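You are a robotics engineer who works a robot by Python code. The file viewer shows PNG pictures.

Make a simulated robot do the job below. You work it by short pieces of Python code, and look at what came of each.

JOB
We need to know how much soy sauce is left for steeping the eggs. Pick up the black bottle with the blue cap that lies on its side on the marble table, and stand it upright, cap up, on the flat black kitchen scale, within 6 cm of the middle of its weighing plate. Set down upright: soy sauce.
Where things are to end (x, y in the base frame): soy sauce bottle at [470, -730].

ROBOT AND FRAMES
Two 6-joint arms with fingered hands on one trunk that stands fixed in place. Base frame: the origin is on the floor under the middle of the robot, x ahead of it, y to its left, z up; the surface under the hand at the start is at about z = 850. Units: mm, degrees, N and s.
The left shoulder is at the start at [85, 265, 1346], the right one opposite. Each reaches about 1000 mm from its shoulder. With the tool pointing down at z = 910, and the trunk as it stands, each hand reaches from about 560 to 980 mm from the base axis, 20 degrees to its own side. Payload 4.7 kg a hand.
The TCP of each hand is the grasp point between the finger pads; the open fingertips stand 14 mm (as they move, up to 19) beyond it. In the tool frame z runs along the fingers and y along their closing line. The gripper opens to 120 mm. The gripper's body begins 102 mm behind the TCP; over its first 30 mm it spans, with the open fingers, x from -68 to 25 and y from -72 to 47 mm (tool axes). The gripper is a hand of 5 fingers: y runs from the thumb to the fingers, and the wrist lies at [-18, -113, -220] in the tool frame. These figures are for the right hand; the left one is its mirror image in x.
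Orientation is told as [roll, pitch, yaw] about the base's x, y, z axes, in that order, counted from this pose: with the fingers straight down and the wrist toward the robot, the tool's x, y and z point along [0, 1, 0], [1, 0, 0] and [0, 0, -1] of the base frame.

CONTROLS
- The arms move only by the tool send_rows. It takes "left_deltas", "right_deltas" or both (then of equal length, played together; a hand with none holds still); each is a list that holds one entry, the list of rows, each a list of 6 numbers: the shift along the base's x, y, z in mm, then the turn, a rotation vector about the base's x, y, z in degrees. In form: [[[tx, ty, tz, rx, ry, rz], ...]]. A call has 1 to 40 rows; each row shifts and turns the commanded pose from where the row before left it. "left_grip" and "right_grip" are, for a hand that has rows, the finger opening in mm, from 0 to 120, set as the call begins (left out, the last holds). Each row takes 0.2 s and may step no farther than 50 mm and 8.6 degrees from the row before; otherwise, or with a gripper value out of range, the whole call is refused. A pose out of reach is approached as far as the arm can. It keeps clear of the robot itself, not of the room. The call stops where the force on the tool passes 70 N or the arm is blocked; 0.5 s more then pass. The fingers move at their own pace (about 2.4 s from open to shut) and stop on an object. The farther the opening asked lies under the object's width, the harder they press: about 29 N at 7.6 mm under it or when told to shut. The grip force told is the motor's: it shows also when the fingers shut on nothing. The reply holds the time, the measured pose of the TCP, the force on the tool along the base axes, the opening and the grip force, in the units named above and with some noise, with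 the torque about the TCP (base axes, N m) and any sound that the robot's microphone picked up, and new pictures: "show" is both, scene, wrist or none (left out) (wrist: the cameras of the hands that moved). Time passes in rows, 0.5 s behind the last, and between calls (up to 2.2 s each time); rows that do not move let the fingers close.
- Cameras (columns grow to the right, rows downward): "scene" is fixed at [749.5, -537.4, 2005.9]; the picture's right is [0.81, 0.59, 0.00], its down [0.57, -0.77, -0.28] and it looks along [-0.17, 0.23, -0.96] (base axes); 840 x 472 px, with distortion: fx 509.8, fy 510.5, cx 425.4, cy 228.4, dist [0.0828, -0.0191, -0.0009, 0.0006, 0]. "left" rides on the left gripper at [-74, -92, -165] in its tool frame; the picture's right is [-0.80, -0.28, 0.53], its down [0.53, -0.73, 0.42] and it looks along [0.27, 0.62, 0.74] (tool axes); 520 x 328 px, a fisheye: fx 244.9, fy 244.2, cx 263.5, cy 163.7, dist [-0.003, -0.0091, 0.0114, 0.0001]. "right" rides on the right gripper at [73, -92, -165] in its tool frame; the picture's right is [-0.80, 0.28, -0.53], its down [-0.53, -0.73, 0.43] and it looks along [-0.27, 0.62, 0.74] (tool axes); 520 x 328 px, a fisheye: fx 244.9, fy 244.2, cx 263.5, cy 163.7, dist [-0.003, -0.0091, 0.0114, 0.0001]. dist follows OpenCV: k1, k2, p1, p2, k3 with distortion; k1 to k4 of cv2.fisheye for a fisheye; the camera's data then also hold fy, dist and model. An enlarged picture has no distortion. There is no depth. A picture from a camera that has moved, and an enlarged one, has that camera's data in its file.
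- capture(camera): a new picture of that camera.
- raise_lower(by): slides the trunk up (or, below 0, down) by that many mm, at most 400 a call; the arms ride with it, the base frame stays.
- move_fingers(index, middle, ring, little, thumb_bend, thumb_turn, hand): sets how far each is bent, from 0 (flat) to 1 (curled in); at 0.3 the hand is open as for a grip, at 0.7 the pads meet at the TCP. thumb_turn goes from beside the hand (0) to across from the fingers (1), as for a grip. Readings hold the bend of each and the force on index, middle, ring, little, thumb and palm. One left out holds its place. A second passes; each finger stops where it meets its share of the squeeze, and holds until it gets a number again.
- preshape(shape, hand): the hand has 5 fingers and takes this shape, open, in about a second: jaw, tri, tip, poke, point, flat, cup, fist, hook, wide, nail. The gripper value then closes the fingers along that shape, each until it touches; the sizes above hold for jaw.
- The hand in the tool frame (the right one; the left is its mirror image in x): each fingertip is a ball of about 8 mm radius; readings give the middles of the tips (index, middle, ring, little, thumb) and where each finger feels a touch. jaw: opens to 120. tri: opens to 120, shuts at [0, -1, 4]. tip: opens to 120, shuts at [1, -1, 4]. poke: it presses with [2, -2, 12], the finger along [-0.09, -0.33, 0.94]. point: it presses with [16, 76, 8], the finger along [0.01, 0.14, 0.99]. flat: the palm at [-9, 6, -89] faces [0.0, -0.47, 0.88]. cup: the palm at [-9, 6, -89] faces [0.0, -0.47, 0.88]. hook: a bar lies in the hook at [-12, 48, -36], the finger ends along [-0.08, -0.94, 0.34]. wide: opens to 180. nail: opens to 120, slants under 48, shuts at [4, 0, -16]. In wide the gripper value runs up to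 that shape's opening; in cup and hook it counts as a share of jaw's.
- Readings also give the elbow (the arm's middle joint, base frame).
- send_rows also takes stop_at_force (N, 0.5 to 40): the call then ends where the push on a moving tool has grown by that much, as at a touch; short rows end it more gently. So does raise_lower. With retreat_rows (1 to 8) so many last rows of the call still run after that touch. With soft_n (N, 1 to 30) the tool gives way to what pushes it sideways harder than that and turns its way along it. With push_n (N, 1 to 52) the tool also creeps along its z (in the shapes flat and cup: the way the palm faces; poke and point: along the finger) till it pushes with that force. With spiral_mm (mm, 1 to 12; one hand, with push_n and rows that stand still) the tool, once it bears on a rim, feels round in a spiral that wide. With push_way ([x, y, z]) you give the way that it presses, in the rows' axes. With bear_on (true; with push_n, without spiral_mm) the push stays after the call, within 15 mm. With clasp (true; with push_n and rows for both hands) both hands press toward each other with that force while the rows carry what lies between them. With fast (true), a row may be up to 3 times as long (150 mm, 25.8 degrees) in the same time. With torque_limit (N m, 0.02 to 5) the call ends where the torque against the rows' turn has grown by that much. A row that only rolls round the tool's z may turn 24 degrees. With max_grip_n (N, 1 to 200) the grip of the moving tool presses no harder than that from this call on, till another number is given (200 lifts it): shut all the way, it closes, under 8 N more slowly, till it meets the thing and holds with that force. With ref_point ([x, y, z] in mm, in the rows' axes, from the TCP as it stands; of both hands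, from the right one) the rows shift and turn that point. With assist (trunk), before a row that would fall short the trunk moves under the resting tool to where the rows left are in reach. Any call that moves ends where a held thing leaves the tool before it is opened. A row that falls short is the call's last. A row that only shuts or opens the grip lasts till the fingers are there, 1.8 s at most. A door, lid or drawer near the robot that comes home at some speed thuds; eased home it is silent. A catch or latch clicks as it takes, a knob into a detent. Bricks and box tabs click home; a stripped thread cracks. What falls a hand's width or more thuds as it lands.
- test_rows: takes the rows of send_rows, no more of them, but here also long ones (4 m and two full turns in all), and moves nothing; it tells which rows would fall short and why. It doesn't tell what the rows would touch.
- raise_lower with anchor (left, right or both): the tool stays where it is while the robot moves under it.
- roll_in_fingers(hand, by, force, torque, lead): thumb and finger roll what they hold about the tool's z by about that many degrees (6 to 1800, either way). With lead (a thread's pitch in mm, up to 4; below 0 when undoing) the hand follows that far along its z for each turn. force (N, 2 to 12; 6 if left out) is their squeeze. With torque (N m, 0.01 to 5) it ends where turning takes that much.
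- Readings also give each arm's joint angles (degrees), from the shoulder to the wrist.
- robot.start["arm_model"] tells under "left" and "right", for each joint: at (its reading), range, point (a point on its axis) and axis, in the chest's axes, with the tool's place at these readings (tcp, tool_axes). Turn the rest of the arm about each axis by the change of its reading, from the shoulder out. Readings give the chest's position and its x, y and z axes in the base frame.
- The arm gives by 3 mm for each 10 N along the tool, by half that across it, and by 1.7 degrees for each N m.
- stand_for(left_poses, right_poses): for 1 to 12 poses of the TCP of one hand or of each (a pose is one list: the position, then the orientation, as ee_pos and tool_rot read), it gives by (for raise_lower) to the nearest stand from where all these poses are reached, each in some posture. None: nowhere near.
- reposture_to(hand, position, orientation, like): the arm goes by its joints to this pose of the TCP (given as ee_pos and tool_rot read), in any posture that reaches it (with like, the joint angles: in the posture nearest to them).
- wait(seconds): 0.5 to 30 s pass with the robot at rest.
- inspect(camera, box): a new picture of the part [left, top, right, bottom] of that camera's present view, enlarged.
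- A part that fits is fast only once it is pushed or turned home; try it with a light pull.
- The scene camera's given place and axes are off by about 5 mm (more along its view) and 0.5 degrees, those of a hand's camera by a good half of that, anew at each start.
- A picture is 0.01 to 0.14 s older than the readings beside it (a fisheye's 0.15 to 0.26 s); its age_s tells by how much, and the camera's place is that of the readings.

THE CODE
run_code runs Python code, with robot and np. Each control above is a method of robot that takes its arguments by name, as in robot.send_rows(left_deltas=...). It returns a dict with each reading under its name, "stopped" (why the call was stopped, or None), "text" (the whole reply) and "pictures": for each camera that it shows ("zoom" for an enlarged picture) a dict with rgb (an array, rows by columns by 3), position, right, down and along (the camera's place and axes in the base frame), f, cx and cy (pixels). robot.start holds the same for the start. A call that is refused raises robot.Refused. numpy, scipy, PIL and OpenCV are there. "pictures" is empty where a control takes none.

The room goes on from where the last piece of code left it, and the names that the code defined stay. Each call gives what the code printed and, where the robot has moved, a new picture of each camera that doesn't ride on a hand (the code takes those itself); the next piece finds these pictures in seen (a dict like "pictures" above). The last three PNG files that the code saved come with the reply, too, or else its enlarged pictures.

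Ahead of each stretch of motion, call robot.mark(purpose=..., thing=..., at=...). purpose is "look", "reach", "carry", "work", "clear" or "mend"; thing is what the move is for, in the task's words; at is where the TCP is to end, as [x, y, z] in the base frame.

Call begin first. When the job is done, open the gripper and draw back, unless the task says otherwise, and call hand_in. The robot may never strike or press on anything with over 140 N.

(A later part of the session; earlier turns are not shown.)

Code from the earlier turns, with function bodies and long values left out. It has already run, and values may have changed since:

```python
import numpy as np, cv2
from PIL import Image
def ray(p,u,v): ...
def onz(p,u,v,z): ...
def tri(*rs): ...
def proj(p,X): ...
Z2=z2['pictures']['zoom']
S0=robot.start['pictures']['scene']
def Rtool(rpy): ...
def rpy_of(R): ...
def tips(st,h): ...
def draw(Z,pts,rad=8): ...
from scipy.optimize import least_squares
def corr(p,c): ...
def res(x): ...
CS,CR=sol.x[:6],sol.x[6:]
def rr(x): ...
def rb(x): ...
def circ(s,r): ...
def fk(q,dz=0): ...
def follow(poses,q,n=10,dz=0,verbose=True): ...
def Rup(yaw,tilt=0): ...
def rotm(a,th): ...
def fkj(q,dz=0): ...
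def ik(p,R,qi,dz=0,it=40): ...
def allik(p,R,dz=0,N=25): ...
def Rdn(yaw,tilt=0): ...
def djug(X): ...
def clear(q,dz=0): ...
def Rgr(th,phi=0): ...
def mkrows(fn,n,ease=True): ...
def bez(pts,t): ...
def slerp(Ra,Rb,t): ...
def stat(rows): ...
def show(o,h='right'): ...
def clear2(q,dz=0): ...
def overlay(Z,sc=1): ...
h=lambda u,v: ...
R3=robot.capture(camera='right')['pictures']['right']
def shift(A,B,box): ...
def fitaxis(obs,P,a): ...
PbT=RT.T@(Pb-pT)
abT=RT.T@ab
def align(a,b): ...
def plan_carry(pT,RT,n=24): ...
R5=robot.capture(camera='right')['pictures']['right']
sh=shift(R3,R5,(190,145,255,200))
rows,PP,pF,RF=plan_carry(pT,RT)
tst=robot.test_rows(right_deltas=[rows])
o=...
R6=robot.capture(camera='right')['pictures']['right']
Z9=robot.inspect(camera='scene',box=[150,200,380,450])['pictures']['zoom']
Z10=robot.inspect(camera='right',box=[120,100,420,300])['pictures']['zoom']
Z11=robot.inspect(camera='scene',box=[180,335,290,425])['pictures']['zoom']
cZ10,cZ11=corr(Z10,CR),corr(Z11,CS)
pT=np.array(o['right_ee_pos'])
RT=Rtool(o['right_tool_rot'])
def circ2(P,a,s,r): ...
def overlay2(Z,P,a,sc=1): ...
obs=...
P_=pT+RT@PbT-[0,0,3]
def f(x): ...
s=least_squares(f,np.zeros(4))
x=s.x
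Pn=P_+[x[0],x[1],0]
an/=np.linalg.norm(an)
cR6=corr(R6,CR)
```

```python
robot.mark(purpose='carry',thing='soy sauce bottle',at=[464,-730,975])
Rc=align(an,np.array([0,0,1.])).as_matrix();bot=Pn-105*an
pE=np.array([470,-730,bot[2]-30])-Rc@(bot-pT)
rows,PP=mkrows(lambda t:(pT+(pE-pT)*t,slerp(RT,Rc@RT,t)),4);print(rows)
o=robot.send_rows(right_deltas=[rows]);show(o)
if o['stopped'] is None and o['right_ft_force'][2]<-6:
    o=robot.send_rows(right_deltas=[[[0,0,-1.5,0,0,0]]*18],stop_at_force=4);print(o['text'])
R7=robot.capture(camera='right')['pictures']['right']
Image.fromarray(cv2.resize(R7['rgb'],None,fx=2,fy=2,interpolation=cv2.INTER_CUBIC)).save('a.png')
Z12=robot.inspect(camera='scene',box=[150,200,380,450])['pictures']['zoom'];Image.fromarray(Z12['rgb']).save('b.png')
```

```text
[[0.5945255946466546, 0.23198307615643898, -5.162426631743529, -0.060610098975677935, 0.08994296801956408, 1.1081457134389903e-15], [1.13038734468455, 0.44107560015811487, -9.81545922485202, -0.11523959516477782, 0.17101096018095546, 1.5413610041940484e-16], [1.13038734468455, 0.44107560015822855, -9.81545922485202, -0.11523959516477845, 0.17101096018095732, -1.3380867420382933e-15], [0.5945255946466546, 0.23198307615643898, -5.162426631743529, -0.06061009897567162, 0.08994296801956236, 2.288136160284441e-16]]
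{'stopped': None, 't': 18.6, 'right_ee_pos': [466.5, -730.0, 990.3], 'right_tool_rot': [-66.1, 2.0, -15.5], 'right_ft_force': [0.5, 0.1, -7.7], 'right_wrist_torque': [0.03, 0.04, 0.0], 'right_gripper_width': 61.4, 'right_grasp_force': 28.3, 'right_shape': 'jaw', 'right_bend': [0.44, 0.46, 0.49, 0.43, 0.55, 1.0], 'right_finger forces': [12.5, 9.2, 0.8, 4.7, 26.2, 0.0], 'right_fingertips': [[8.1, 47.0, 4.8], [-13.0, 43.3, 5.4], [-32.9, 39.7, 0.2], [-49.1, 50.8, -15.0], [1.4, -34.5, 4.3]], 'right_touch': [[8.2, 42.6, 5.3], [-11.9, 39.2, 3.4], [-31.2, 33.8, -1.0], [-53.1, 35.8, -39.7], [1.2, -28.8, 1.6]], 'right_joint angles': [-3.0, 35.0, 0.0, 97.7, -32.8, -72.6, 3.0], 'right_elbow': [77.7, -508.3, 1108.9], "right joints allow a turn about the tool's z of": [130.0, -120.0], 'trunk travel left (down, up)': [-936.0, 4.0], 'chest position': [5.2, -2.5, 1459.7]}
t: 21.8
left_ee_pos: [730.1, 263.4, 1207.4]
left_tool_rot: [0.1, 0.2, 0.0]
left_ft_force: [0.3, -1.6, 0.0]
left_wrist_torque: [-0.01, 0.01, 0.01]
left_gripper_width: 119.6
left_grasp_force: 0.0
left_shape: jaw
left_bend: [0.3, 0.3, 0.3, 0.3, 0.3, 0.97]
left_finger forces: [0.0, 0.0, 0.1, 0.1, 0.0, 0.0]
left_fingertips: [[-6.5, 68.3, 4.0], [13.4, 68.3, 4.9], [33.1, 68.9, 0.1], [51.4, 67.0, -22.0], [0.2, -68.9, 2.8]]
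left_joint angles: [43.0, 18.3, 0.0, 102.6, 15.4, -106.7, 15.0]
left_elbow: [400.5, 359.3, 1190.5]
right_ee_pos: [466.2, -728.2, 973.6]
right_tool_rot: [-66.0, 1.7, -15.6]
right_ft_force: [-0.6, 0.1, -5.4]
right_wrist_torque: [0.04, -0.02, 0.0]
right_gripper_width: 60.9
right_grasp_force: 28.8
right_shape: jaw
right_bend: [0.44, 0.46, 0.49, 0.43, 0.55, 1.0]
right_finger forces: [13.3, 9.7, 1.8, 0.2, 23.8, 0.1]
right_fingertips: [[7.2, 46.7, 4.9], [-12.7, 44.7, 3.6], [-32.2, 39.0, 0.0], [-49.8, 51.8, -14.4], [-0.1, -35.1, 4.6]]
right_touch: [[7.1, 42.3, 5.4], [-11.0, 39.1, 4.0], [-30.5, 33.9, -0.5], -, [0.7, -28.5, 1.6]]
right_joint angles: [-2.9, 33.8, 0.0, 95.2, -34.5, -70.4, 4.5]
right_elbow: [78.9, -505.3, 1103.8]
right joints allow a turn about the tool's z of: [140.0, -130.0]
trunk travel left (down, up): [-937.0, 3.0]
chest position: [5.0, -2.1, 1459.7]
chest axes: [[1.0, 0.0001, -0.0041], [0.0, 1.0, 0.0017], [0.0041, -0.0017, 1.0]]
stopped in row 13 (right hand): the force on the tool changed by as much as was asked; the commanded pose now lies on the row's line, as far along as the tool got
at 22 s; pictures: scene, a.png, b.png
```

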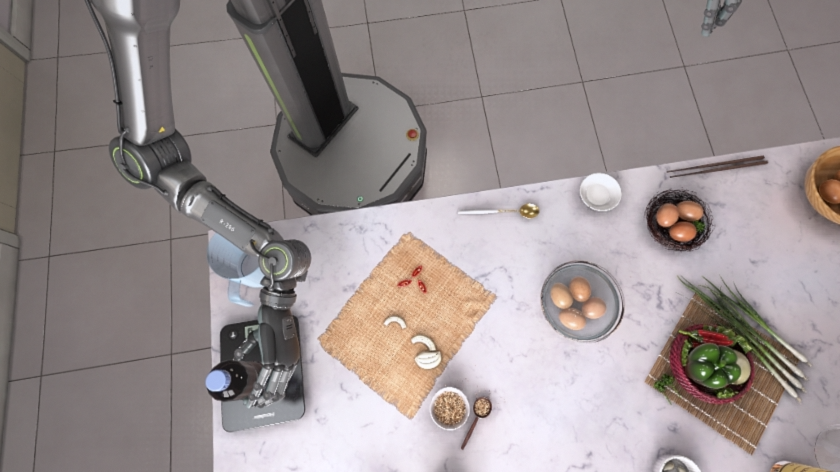

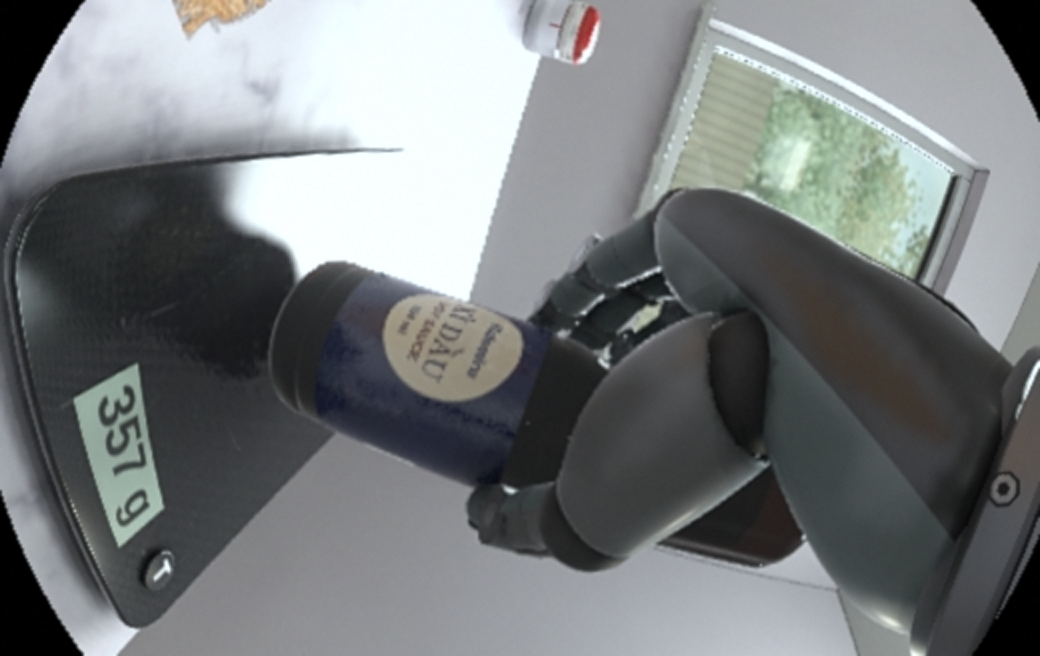

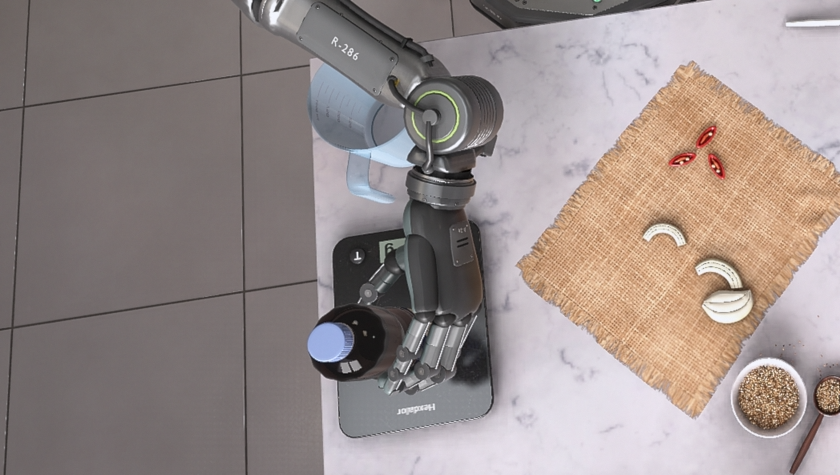

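```python
robot.mark(purpose='carry',thing='soy sauce bottle',at=[466,-728,971.5])
o=robot.send_rows(right_deltas=[[[0,0,-1.0,0,0,0]]*2]);show(o)
R8=robot.capture(camera='right')['pictures']['right']
Image.fromarray(cv2.resize(R8['rgb'],None,fx=2,fy=2,interpolation=cv2.INTER_CUBIC)).save('a.png')
pT=np.array(o['right_ee_pos']);RT=Rtool(o['right_tool_rot'])
Z13=robot.inspect(camera='scene',box=[190,335,300,425])['pictures']['zoom']
Image.fromarray(overlay2(corr(Z13,CS),np.array([470,-729,866+105.]),np.array([0,0,1.]))).save('b.png')
```

```text
{'stopped': None, 't': 22.6, 'right_ee_pos': [465.6, -728.6, 973.4], 'right_tool_rot': [-66.2, 1.7, -15.6], 'right_ft_force': [-0.6, -0.2, -1.4], 'right_wrist_torque': [-0.01, -0.12, 0.0], 'right_gripper_width': 60.9, 'right_grasp_force': 28.4, 'right_shape': 'jaw', 'right_bend': [0.44, 0.46, 0.49, 0.46, 0.55, 1.0], 'right_finger forces': [13.1, 10.3, 1.7, 0.8, 24.4, 0.0], 'right_fingertips': [[7.2, 46.7, 4.9], [-12.7, 44.7, 3.6], [-32.2, 39.0, 0.0], [-50.8, 48.9, -14.1], [-0.1, -35.1, 4.6]], 'right_touch': [[6.8, 42.0, 4.9], [-10.9, 39.3, 3.9], [-30.6, 34.1, -0.7], [-54.4, 35.7, -39.5], [0.2, -29.0, 1.1]], 'right_joint angles': [-2.8, 33.6, 0.0, 94.9, -34.8, -70.2, 4.6], 'right_elbow': [79.4, -503.0, 1103.6], "right joints allow a turn about the tool's z of": [140.0, -140.0], 'trunk travel left (down, up)': [-937.0, 3.0], 'chest position': [5.1, -1.7, 1460.2]}
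at 23 s; pictures: scene, a.png, b.png
```

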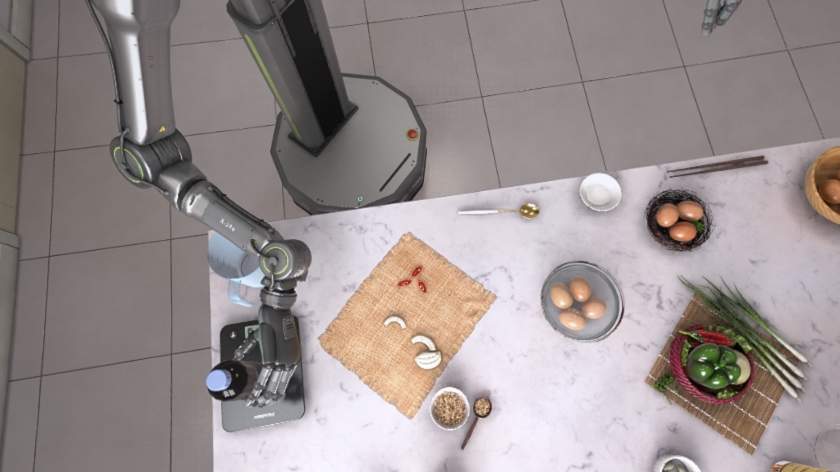

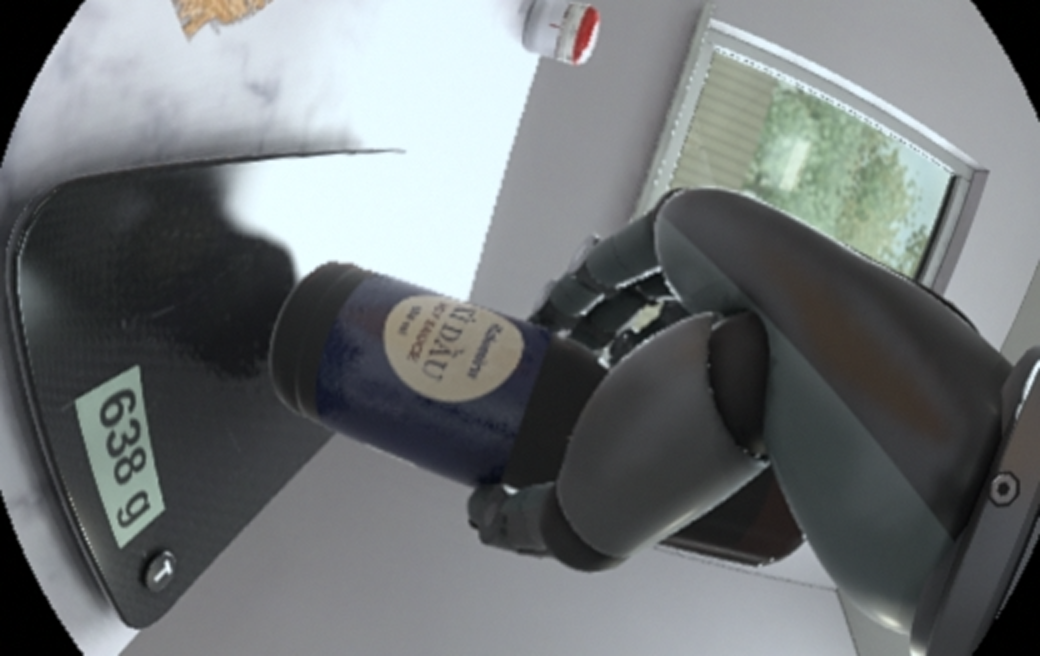

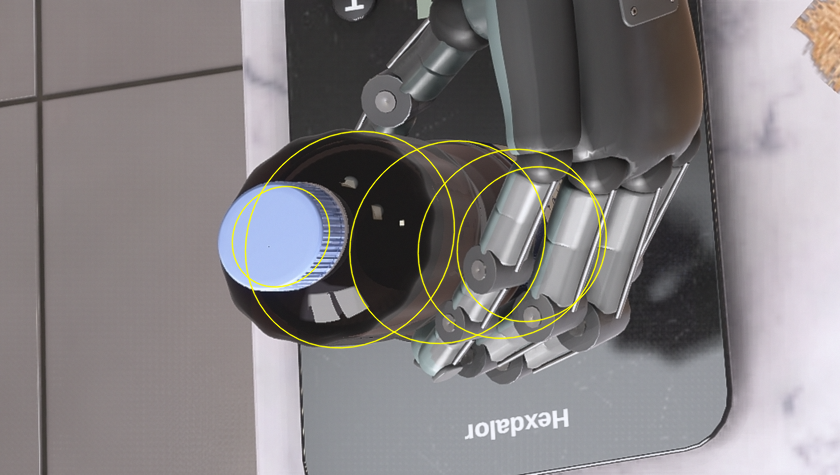

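```python
pB=pT-RT[:,2]*135+[0,0,35]
robot.mark(purpose='clear',thing='soy sauce bottle',at=[float(v) for v in pB])
o=robot.send_rows(right_deltas=[[[0]*6]],right_grip=118);show(o)
R9=robot.capture(camera='right')['pictures']['right']
Image.fromarray(cv2.resize(R9['rgb'],None,fx=2,fy=2,interpolation=cv2.INTER_CUBIC)).save('a.png')
rows,PP=mkrows(lambda t:(bez([pT,pT-RT[:,2]*80,pB],t),RT),8);print(stat(rows))
q=np.array(o['right_joint angles']);cl=[]
for p_,R_ in PP:
    q,e=ik(p_,R_,q,120);cl.append(min(clear2(q,120).values()))
print(cl,q);tst=robot.test_rows(right_deltas=[rows]);print(tst['text'])
if o['right_gripper_width']>108 and max(o['right_finger forces'])<0.6 and min(cl)>15 and 'every row is in reach' in tst['text']:
    o=robot.send_rows(right_deltas=[rows]);show(o)
R10=robot.capture(camera='right')['pictures']['right']
Image.fromarray(cv2.resize(R10['rgb'],None,fx=2,fy=2,interpolation=cv2.INTER_CUBIC)).save('b.png')
Z14=robot.inspect(camera='scene',box=[150,200,380,450])['pictures']['zoom'];Image.fromarray(Z14['rgb']).save('c.png')
```

```text
{'stopped': None, 't': 25.6, 'right_ee_pos': [466.5, -729.2, 973.2], 'right_tool_rot': [-66.1, 1.9, -15.5], 'right_ft_force': [0.8, 0.7, -0.9], 'right_mean force': [-0.15, -0.32, -0.21], 'right_wrist_torque': [0.0, -0.01, 0.0], 'right_gripper_width': 112.8, 'right_grasp_force': 0.1, 'right_shape': 'jaw', 'right_bend': [0.31, 0.31, 0.31, 0.31, 0.34, 0.97], 'right_finger forces': [0.0, 0.0, 0.0, 0.0, 0.0, 0.1], 'right_fingertips': [[6.6, 64.4, 5.2], [-12.5, 67.2, 5.0], [-31.5, 68.4, -0.1], [-51.1, 65.9, -21.9], [-0.1, -67.3, 2.2]], 'right_joint angles': [-2.8, 33.6, 0.0, 94.8, -34.7, -70.1, 4.5], 'right_elbow': [79.4, -503.0, 1103.6], "right joints allow a turn about the tool's z of": [140.0, -140.0], 'trunk travel left (down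, up)': [-937.0, 3.0], 'chest position': [5.2, -1.5, 1460.1]}
(8, np.float64(26.792730031370894), np.float64(0.0))
[27, 27, 28, 32, 38, 44, 51, 56, 59] [  4.4  23.1   0.  110.5 -41.2 -86.  -12.7]
every row is in reach
right fingertips at the last pose, as now bent (base frame): [[561.0, -630.0, 1050.0], [563.0, -638.0, 1068.0], [564.0, -642.0, 1088.0], [566.0, -629.0, 1114.0], [434.0, -596.0, 1062.0]]
{'stopped': None, 't': 27.7, 'right_ee_pos': [500.4, -612.2, 1060.8], 'right_tool_rot': [-66.1, 1.8, -15.5], 'right_ft_force': [-0.5, 0.0, 0.6], 'right_wrist_torque': [-0.03, 0.0, 0.0], 'right_gripper_width': 112.8, 'right_grasp_force': 0.0, 'right_shape': 'jaw', 'right_bend': [0.32, 0.31, 0.31, 0.31, 0.34, 0.97], 'right_finger forces': [0.0, 0.0, 0.1, 0.0, 0.0, 0.0], 'right_fingertips': [[7.9, 62.1, 6.3], [-12.5, 67.2, 5.0], [-31.5, 68.4, -0.1], [-51.1, 65.9, -21.9], [-0.1, -67.3, 2.2]], 'right_joint angles': [3.9, 23.4, 0.0, 111.1, -41.0, -86.1, -12.6], 'right_elbow': [130.4, -434.2, 1075.3], "right joints allow a turn about the tool's z of": [100.0, -60.0], 'trunk travel left (down, up)': [-937.0, 3.0], 'chest position': [5.3, -0.3, 1460.6]}
at 28 s; pictures: scene, a.png, b.png, c.png
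```

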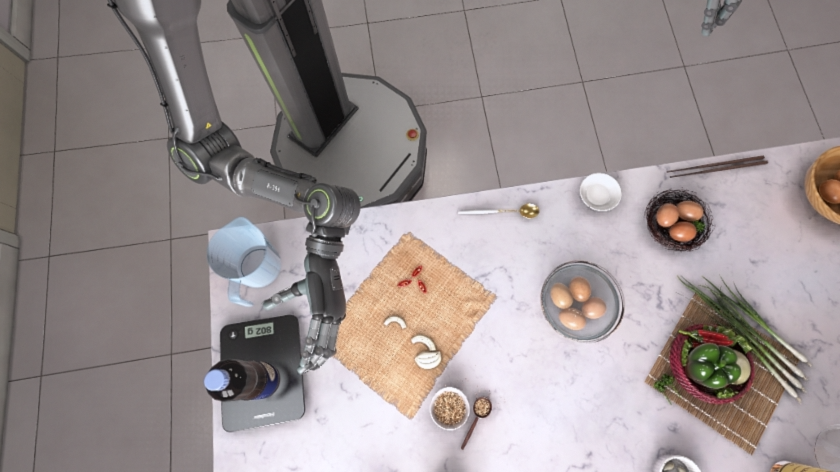

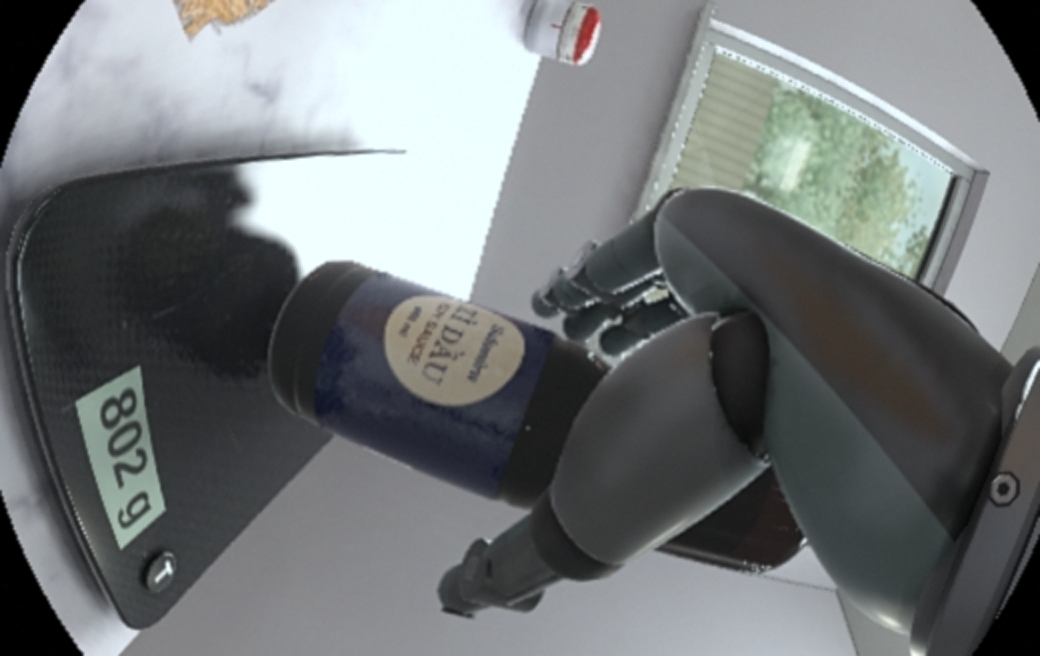

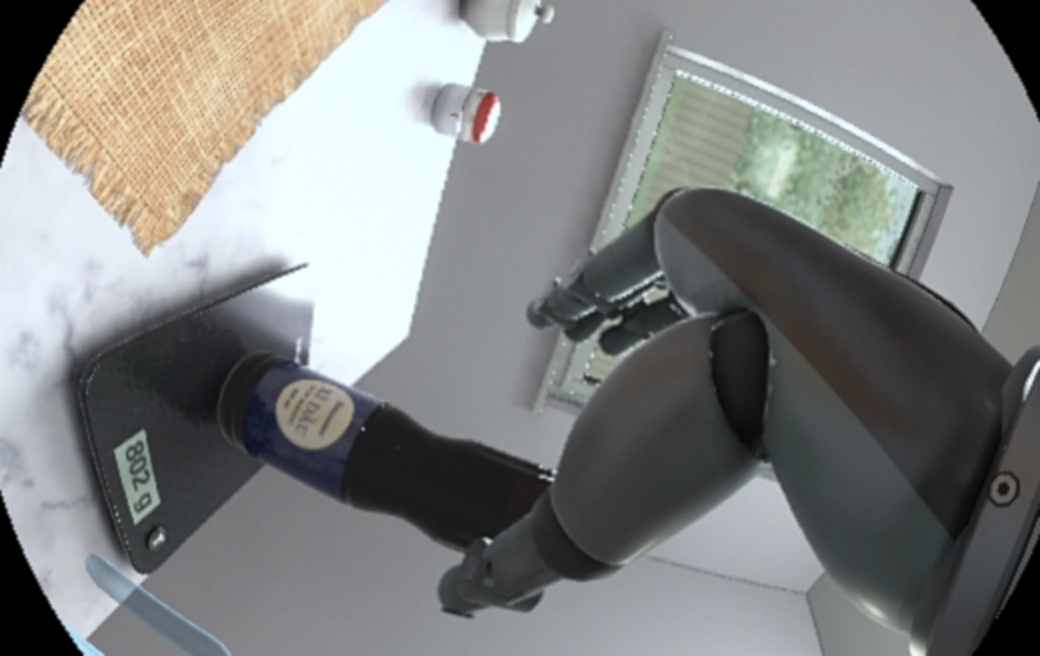

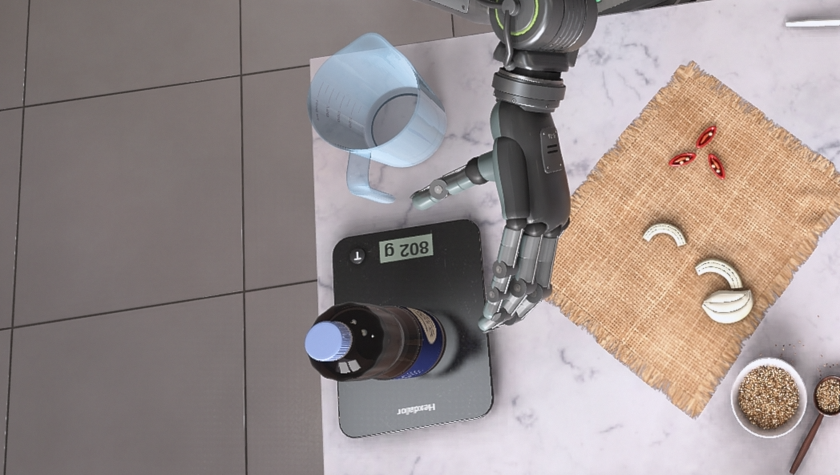

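```python
c14=corr(Z14,CS)
print('cap over',onz(c14,325,341,866+267))
cs_=np.array([onz(corr(Z2,CS),*q,866) for q in [(300,226),(451,207),(469,410),(309,438)]]);print('scale middle',cs_.mean(0))
S1=robot.capture(camera='scene')['pictures']['scene']
d=np.abs(cv2.GaussianBlur(S1['rgb'],(3,3),0).astype(int)-cv2.GaussianBlur(S0['rgb'],(3,3),0).astype(int)).max(2)
Image.fromarray(np.clip(d*4,0,255).astype(np.uint8)).save('a.png')
Image.fromarray(overlay2(c14,np.array([470,-730,866+105.]),np.array([0,0,1.]))).save('b.png')
```

```text
cap over [ 466.6 -731.6 1133. ]
scale middle [ 446.5 -719.4  866. ]
at 28 s; pictures: a.png, b.png
```

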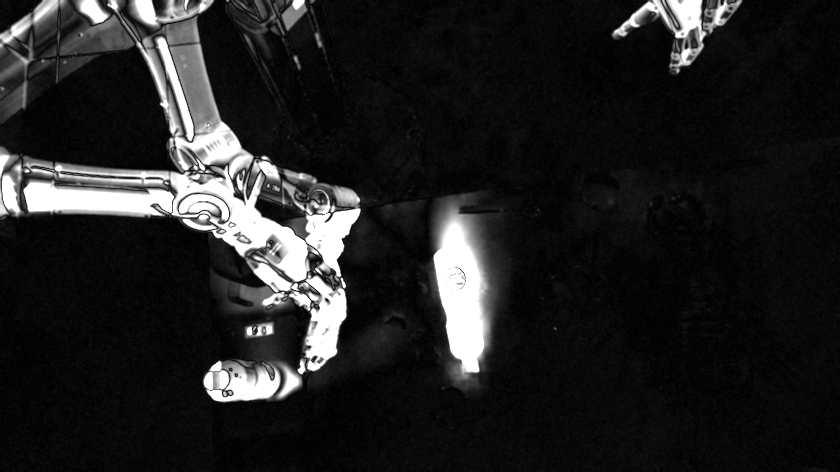

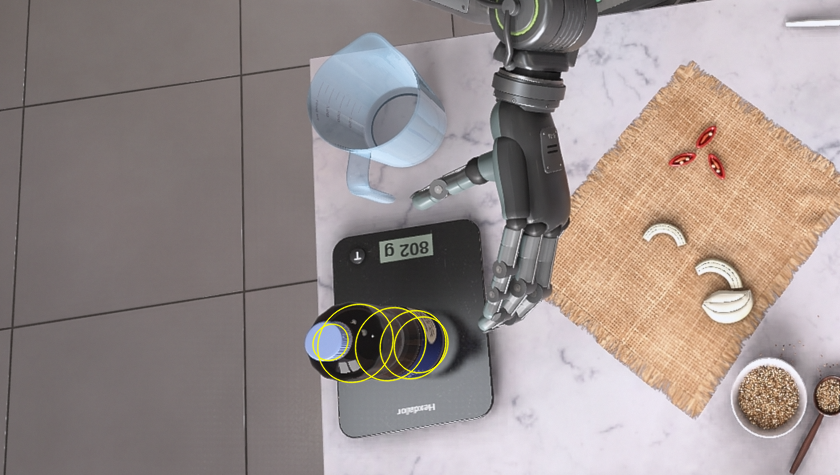

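Request:
hand_in()

```text
Handed in.
```

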